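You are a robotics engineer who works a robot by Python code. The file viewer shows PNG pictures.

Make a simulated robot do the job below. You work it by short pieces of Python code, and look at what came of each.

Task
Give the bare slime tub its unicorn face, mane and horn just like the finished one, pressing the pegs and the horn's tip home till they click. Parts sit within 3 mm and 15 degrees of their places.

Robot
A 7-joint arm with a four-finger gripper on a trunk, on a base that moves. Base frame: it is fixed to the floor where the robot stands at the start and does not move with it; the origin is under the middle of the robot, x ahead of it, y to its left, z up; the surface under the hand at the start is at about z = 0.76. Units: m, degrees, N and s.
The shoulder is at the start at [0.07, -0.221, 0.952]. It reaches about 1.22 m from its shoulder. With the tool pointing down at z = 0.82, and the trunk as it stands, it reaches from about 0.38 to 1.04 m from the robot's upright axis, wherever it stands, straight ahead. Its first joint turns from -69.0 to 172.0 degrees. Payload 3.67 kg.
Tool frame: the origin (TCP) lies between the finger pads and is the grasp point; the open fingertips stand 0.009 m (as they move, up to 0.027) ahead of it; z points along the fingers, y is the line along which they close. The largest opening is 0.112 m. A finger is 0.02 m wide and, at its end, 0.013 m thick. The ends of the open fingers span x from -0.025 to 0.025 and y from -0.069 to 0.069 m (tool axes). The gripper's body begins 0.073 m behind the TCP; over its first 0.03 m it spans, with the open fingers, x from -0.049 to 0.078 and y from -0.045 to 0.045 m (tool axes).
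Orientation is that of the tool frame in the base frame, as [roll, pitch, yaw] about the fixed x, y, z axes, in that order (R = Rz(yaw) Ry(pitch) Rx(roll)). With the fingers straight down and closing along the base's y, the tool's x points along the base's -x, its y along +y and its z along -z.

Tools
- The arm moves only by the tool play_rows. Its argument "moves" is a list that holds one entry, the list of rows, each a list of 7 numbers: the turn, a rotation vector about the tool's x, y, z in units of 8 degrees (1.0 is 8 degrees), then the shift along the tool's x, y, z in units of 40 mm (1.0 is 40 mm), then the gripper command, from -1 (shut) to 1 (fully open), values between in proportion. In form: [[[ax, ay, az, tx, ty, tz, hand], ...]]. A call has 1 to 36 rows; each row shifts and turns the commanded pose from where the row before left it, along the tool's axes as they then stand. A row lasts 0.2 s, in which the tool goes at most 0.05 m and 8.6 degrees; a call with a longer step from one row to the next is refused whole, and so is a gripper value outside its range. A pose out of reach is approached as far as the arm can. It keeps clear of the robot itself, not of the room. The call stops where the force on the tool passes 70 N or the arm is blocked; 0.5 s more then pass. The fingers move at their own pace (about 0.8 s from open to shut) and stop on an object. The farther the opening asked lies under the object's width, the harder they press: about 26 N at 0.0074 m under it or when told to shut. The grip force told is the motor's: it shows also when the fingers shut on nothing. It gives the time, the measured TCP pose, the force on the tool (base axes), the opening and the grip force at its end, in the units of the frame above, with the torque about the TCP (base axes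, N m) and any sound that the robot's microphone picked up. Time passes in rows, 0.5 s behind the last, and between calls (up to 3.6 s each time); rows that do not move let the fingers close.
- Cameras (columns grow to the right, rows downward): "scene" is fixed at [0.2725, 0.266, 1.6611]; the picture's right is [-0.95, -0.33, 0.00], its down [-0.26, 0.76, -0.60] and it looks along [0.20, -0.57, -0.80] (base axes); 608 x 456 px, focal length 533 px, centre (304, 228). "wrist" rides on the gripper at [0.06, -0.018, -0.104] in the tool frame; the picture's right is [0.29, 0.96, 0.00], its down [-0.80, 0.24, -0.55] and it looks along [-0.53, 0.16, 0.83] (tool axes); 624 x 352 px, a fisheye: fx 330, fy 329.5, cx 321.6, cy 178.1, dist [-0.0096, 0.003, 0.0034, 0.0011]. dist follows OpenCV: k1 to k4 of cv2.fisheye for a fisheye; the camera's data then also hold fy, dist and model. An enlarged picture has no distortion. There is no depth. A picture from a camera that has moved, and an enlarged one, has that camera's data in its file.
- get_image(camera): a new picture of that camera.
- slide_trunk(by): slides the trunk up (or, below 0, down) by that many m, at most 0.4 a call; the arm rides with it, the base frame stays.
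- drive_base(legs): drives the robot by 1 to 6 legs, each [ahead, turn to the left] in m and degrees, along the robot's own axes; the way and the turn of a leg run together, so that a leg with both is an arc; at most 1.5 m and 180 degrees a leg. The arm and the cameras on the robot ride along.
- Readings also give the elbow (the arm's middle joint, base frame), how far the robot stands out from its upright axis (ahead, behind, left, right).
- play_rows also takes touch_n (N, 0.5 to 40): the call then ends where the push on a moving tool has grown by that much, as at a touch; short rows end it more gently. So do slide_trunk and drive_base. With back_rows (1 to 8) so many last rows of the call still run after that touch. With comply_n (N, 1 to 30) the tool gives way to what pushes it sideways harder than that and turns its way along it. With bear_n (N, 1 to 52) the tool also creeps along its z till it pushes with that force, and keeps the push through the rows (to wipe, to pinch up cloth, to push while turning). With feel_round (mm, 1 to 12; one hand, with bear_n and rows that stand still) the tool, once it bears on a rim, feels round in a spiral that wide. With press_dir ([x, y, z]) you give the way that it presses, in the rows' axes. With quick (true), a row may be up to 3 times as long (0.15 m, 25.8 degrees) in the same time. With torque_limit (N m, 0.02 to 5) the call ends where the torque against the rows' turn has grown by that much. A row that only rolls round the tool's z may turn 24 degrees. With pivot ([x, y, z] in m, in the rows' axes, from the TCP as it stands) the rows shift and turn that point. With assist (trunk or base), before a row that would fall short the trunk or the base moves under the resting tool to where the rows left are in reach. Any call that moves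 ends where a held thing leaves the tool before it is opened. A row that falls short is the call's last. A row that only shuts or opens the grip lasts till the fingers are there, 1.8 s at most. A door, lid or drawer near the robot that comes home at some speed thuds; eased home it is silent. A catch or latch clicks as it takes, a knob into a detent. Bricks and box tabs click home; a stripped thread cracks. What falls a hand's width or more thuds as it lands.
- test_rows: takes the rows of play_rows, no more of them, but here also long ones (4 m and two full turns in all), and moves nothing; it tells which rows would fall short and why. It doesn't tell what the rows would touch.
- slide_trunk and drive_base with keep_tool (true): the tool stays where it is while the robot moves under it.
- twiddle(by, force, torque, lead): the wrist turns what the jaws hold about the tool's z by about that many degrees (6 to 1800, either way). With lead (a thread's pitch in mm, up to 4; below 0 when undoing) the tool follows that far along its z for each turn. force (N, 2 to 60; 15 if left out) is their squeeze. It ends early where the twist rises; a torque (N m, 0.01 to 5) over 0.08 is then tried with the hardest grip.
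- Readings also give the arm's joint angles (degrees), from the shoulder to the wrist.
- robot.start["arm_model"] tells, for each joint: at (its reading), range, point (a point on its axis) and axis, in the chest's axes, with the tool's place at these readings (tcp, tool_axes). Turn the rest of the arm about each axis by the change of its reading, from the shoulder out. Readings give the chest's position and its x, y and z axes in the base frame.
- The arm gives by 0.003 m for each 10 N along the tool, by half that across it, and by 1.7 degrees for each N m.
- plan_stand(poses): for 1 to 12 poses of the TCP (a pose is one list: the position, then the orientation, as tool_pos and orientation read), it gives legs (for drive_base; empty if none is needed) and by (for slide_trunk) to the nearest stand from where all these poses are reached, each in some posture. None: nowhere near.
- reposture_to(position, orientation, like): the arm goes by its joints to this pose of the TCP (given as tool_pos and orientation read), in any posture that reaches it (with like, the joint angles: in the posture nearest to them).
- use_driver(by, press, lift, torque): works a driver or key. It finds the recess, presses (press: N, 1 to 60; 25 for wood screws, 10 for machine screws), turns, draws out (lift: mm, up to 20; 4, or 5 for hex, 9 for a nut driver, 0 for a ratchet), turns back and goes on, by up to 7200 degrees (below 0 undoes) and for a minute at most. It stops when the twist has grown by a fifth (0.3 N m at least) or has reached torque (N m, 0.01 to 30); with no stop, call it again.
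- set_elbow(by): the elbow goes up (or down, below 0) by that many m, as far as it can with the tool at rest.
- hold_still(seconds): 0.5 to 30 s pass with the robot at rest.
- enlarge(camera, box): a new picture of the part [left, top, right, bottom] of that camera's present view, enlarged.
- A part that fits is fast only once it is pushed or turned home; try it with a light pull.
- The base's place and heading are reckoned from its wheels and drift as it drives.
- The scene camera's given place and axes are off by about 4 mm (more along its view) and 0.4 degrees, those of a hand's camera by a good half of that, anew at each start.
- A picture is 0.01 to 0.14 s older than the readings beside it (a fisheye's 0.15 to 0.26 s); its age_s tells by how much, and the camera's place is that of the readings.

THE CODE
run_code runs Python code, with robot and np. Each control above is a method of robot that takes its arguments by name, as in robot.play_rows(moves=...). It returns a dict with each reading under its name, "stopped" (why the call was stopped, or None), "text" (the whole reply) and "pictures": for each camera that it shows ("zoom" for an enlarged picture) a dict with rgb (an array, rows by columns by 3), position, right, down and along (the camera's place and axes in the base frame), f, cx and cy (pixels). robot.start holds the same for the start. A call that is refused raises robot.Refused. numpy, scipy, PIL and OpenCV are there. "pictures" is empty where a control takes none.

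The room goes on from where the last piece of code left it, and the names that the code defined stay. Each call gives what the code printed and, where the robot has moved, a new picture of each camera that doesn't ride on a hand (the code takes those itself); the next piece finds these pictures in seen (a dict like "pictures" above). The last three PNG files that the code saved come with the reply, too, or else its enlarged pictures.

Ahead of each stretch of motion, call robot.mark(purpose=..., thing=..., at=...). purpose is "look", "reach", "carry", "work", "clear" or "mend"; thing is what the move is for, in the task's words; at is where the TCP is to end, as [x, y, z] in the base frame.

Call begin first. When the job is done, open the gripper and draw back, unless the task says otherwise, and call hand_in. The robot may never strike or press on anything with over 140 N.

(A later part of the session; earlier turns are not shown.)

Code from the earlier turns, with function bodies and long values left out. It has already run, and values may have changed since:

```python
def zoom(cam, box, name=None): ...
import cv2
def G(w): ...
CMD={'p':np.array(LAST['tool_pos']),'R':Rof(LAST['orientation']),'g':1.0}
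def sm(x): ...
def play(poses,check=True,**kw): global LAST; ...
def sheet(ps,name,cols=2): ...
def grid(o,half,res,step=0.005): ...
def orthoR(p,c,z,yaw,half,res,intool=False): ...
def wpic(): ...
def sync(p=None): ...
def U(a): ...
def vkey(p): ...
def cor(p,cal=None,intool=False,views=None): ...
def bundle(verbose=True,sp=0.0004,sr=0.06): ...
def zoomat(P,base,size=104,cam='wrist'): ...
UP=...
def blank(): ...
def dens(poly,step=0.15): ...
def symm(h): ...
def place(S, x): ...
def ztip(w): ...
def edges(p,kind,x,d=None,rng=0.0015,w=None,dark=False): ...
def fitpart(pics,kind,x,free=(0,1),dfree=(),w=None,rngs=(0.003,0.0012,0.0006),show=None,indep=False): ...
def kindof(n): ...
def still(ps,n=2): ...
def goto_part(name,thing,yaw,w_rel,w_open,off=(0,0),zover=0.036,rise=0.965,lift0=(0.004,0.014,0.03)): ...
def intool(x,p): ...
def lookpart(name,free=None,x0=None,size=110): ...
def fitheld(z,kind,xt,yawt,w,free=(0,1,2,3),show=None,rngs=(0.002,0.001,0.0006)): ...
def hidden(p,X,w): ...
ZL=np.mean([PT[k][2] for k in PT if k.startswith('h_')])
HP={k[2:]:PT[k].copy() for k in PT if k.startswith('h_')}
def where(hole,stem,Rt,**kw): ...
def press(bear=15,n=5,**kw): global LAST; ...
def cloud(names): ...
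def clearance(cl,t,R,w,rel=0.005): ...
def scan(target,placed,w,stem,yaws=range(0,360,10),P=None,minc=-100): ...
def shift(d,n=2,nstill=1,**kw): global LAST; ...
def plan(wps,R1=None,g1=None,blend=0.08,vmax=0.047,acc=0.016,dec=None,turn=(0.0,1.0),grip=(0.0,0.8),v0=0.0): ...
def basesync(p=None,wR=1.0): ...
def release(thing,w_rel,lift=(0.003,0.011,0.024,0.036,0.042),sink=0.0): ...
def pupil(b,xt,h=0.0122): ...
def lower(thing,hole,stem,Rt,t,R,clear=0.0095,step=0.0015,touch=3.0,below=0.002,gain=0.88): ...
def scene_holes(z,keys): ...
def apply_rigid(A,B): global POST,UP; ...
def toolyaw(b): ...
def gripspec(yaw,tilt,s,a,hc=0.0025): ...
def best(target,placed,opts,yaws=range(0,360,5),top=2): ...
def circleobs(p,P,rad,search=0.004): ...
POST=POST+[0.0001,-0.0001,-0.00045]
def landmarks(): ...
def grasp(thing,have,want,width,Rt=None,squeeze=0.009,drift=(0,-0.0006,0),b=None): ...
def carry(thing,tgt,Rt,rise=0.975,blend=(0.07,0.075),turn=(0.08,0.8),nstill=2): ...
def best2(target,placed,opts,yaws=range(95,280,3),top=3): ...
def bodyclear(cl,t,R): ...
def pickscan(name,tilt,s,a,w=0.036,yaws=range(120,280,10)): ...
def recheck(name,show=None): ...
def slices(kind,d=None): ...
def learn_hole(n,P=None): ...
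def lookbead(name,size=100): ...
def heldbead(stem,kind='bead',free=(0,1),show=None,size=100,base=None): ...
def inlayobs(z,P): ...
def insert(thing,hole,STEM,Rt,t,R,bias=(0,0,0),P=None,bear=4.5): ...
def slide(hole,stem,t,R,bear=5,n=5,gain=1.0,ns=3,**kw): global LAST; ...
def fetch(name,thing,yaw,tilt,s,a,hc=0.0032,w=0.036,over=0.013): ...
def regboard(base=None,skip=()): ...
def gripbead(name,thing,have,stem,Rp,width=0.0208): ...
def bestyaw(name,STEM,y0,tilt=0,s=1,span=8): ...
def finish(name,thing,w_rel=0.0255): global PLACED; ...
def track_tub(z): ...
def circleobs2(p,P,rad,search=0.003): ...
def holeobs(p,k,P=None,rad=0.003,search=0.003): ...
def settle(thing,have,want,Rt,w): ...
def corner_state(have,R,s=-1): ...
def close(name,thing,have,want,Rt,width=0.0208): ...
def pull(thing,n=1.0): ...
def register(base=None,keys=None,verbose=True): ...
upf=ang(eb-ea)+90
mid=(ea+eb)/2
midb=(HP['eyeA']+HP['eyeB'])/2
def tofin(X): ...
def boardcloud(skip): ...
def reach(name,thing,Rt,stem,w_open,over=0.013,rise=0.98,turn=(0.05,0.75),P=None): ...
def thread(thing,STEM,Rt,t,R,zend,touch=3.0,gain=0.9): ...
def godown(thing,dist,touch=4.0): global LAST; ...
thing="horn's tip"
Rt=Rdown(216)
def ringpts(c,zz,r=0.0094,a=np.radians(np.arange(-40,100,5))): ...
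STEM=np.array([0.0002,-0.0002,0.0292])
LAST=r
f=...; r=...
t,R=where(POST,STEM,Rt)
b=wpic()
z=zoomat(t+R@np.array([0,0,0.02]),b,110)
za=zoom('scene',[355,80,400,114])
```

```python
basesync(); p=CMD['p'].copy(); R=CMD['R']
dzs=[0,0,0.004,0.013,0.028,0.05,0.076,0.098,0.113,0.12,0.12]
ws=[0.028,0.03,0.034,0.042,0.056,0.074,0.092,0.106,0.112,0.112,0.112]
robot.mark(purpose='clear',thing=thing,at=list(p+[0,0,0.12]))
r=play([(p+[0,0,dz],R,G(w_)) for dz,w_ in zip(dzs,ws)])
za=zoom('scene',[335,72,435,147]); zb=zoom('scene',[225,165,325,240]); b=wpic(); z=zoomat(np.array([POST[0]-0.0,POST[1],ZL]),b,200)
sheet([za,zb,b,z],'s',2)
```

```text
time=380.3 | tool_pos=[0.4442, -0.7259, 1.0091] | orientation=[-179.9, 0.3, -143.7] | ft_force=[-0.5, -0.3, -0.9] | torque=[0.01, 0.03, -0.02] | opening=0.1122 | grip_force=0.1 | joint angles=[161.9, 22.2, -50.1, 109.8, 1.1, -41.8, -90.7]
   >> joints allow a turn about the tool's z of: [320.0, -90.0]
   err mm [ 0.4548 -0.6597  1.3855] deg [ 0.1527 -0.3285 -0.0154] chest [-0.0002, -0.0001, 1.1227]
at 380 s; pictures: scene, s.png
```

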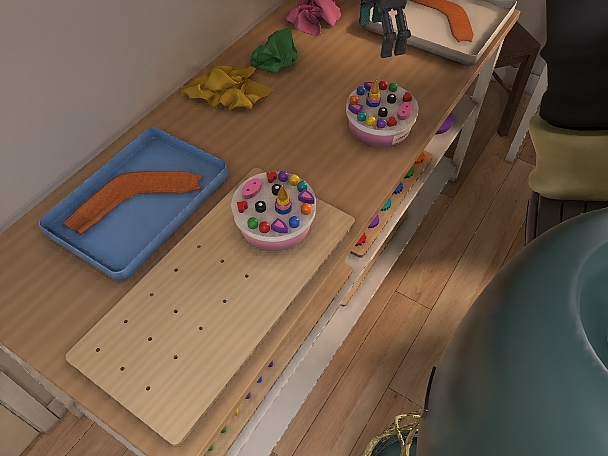

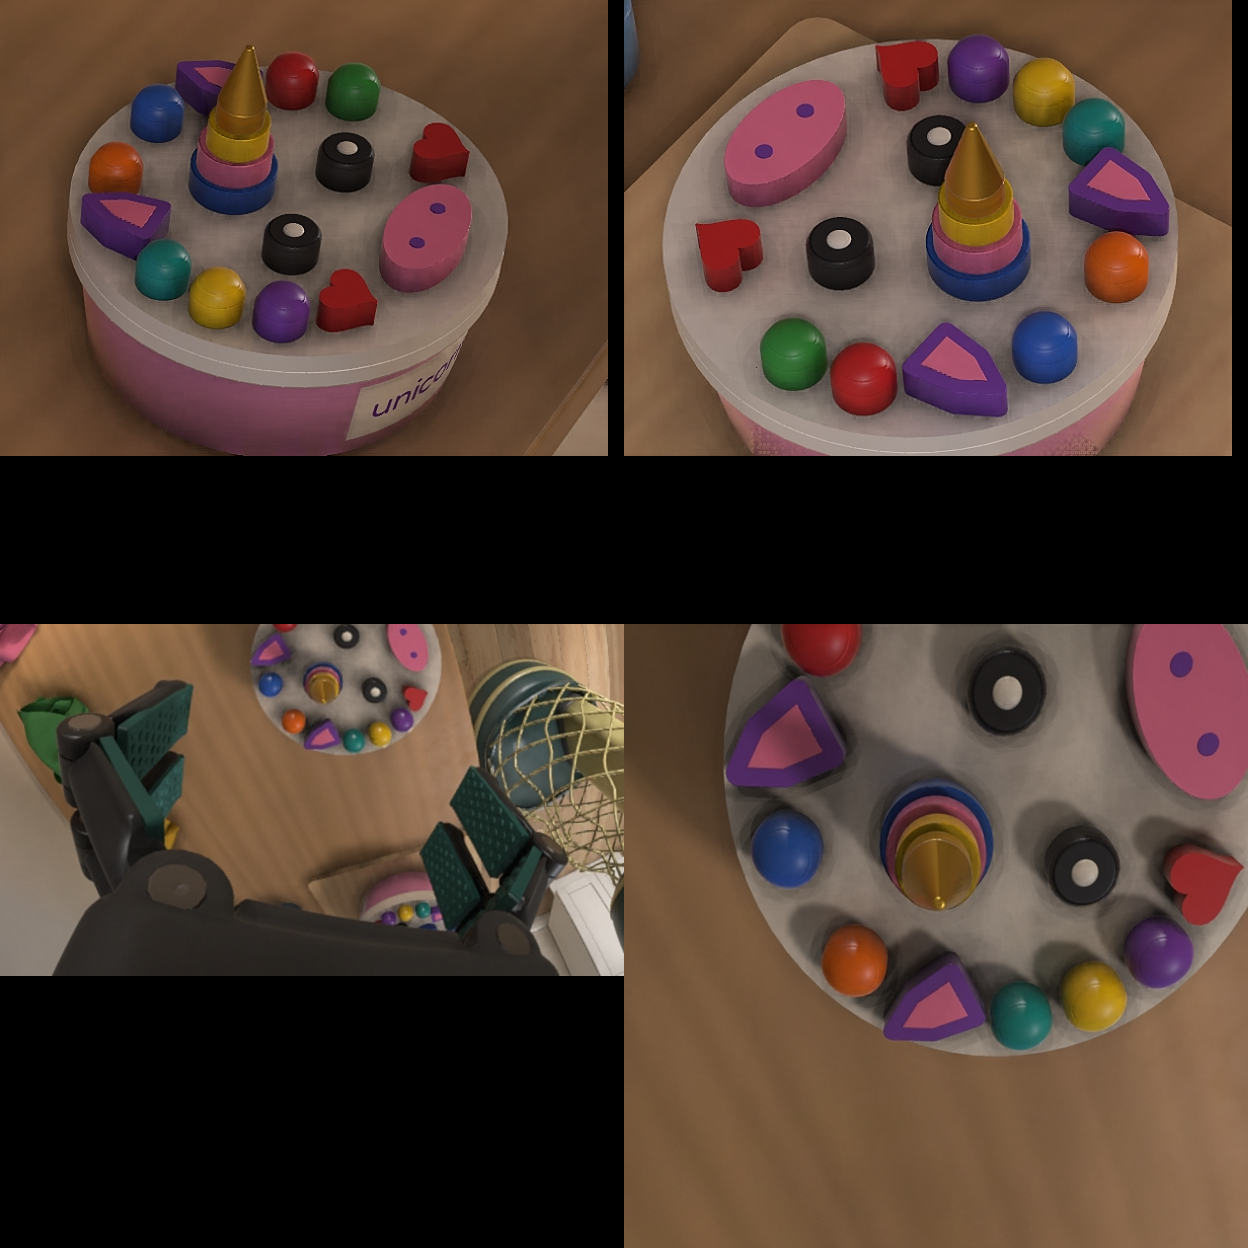

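```python
mb=(HP['eyeA']+HP['eyeB'])/2; print(mid,midb,mb,upf)
h=0.0114; res=0.00025
cb=mb+0.012*U(UP); cf=np.array(mid)+0.012*U(upf)
A=orthoR(za,cb,ZL+h,UP-90,0.085,res); B=orthoR(zb,cf,0.8365+h,upf-90,0.085,res)
def br(x): return np.clip((x/255.)**0.75*280,0,255).astype(np.uint8)
A,B=br(A),br(B); e=cv2.Canny(cv2.GaussianBlur(B,(0,0),1.2),25,60); C=A.copy(); C[e>0]=(0,255,255)
sheet([A,B,C],'s',3)
for n_,k_ in (('tip','tip'),):
    ims=[]
    xa,ia=fitpart([za],'tip',np.r_[POST[0],POST[1],ZL+0.0325,0],free=(2,),rngs=(0.002,0.001,0.0006),show=ims)
    pf=tofin(np.array([POST[0],POST[1],ZL+0.0325])); xb,ib=fitpart([zb],'tip',np.r_[pf,0],free=(2,),rngs=(0.002,0.001,0.0006),show=ims)
    print('tip base over lid: mine',(xa[2]-ZL)*1e3,ia,'finished',(xb[2]-0.8365)*1e3,ib)
```

```text
[ 0.5644 -0.3555  0.8495] [ 0.4078 -0.7188  0.8246] [ 0.4086 -0.7203  0.8246] 163.96114858819504
tip base over lid: mine 32.423313916808524 {'n': 115, 'med': 0.338, 'inl': 0.35, 'd': array([ 9.4,  8.2, 34. ])} finished 34.78371328000818 {'n': 113, 'med': 0.196, 'inl': 0.67, 'd': array([ 9.4,  8.2, 34. ])}
at 380 s; pictures: none, as the robot has not moved
```

```python
from PIL import Image
Image.fromarray(np.hstack([A,B,C])).save('cmp.png')
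Image.fromarray(np.hstack([cv2.resize(ims[0][20:240,150:330],None,fx=3.5,fy=3.5,interpolation=cv2.INTER_CUBIC),cv2.resize(ims[1][100:320,260:440],None,fx=3.5,fy=3.5,interpolation=cv2.INTER_CUBIC)])).save('horn.png')
```

```text
at 380 s; pictures: horn.png
```

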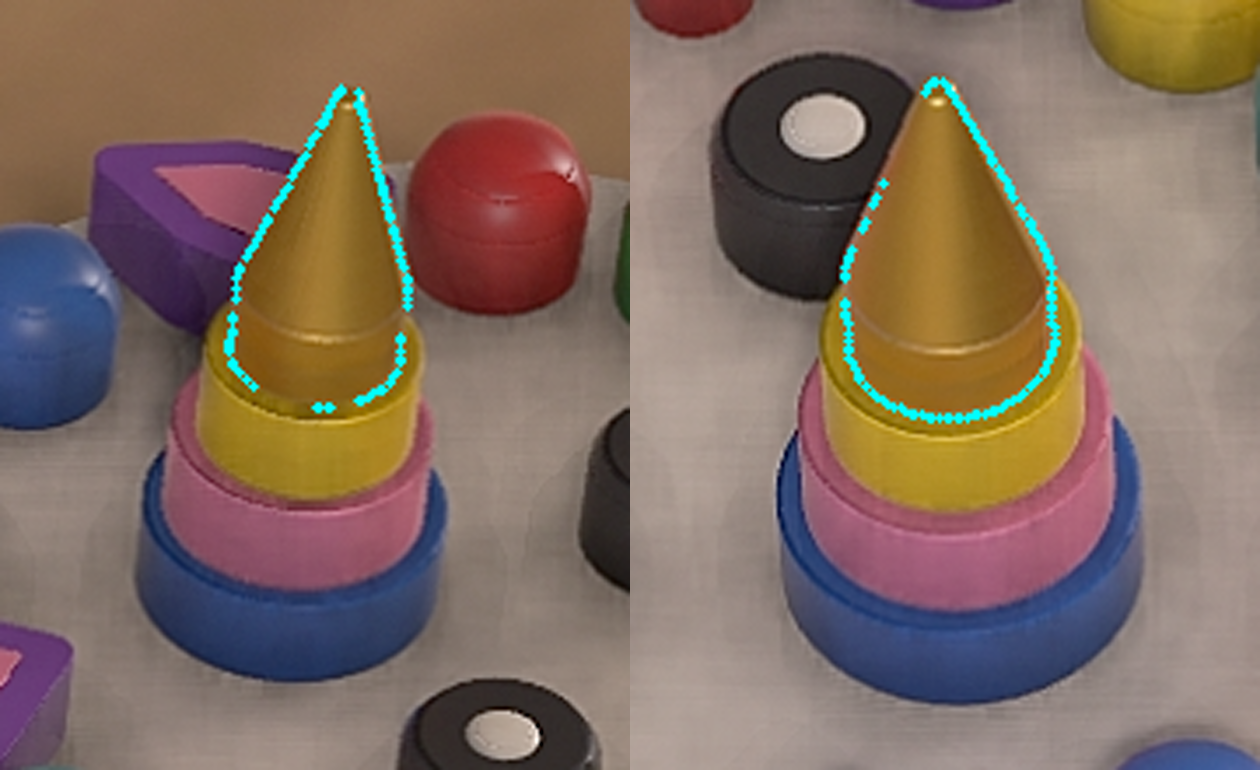

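```python
midb=mb.copy()
pf=tofin(np.array([POST[0],POST[1],ZL+0.0325])); xb,ib=fitpart([zb],'tip',np.r_[pf,0],free=(2,),rngs=(0.002,0.001,0.0006))
print('finished tip base over lid',(xb[2]-0.8365)*1e3,ib)
Image.fromarray(np.hstack([A,B])).save('cmp1.png'); Image.fromarray(cv2.resize(C,None,fx=1.4,fy=1.4)).save('cmp2.png')
```

```text
finished tip base over lid 32.78726234823714 {'n': 104, 'med': 0.187, 'inl': 0.68, 'd': array([ 9.4,  8.2, 34. ])}
at 380 s; pictures: cmp1.png, cmp2.png
```

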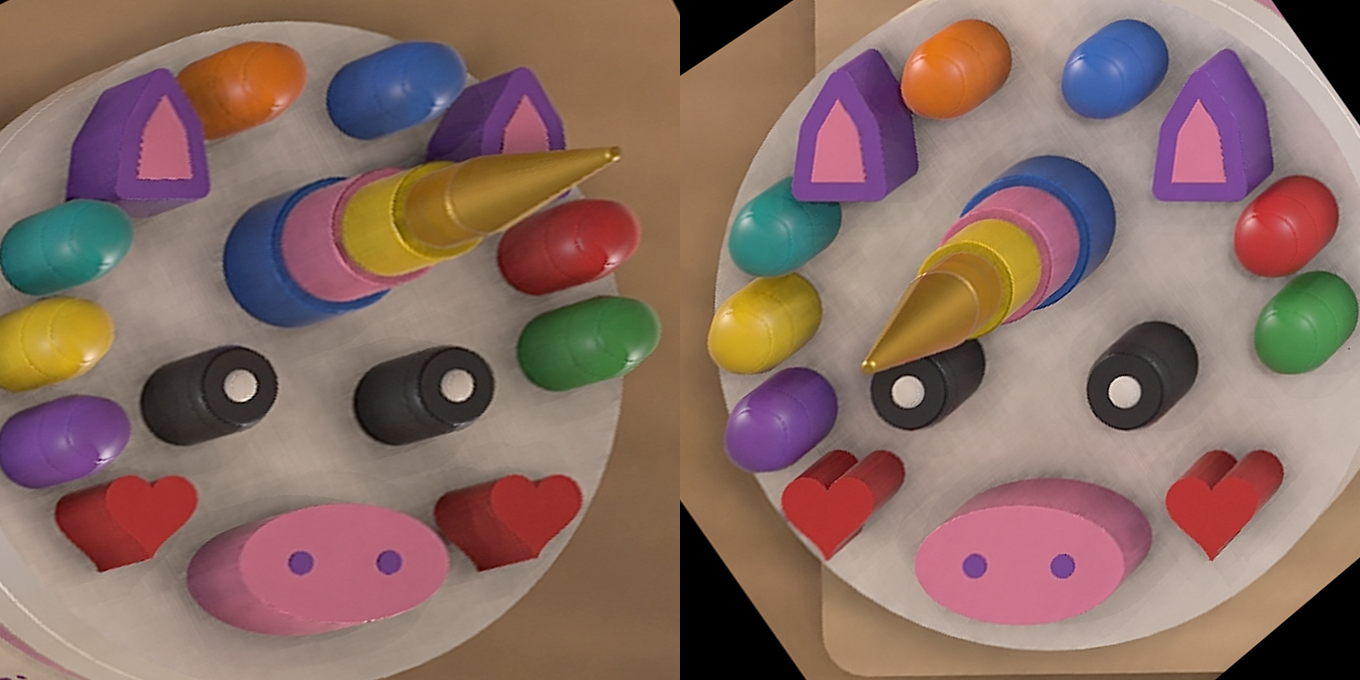

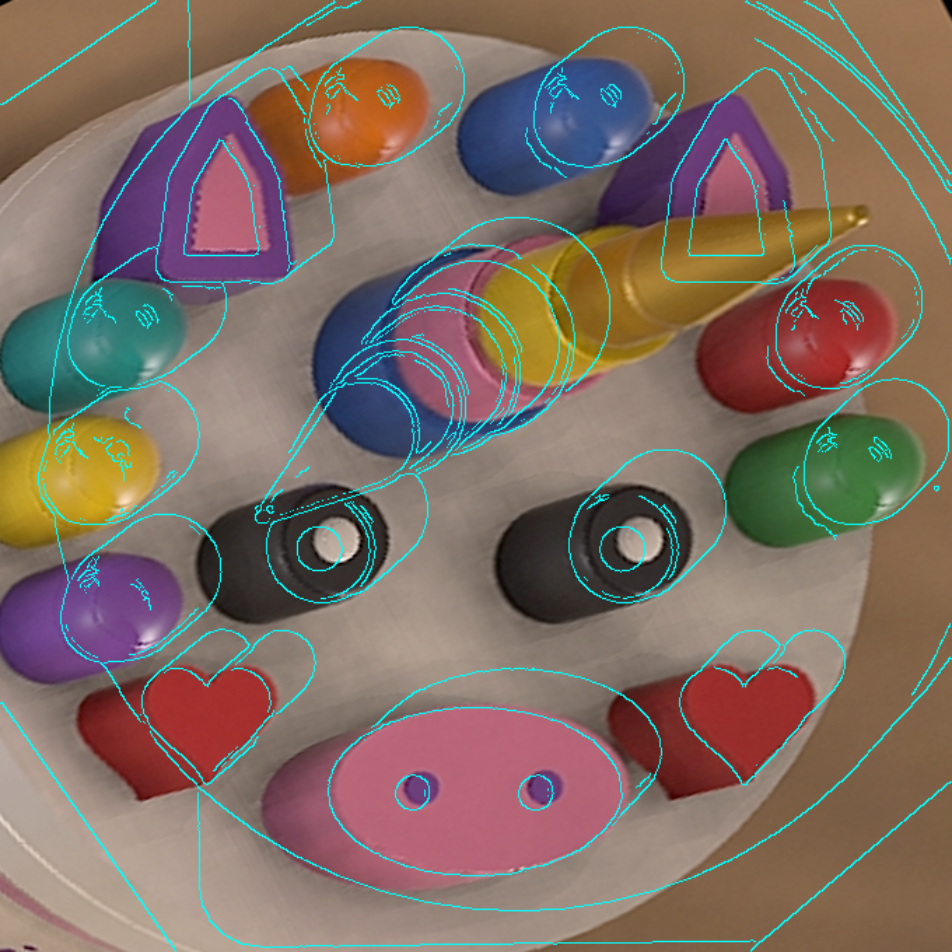

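Request:
hand_in()

```text
Handed in.
```

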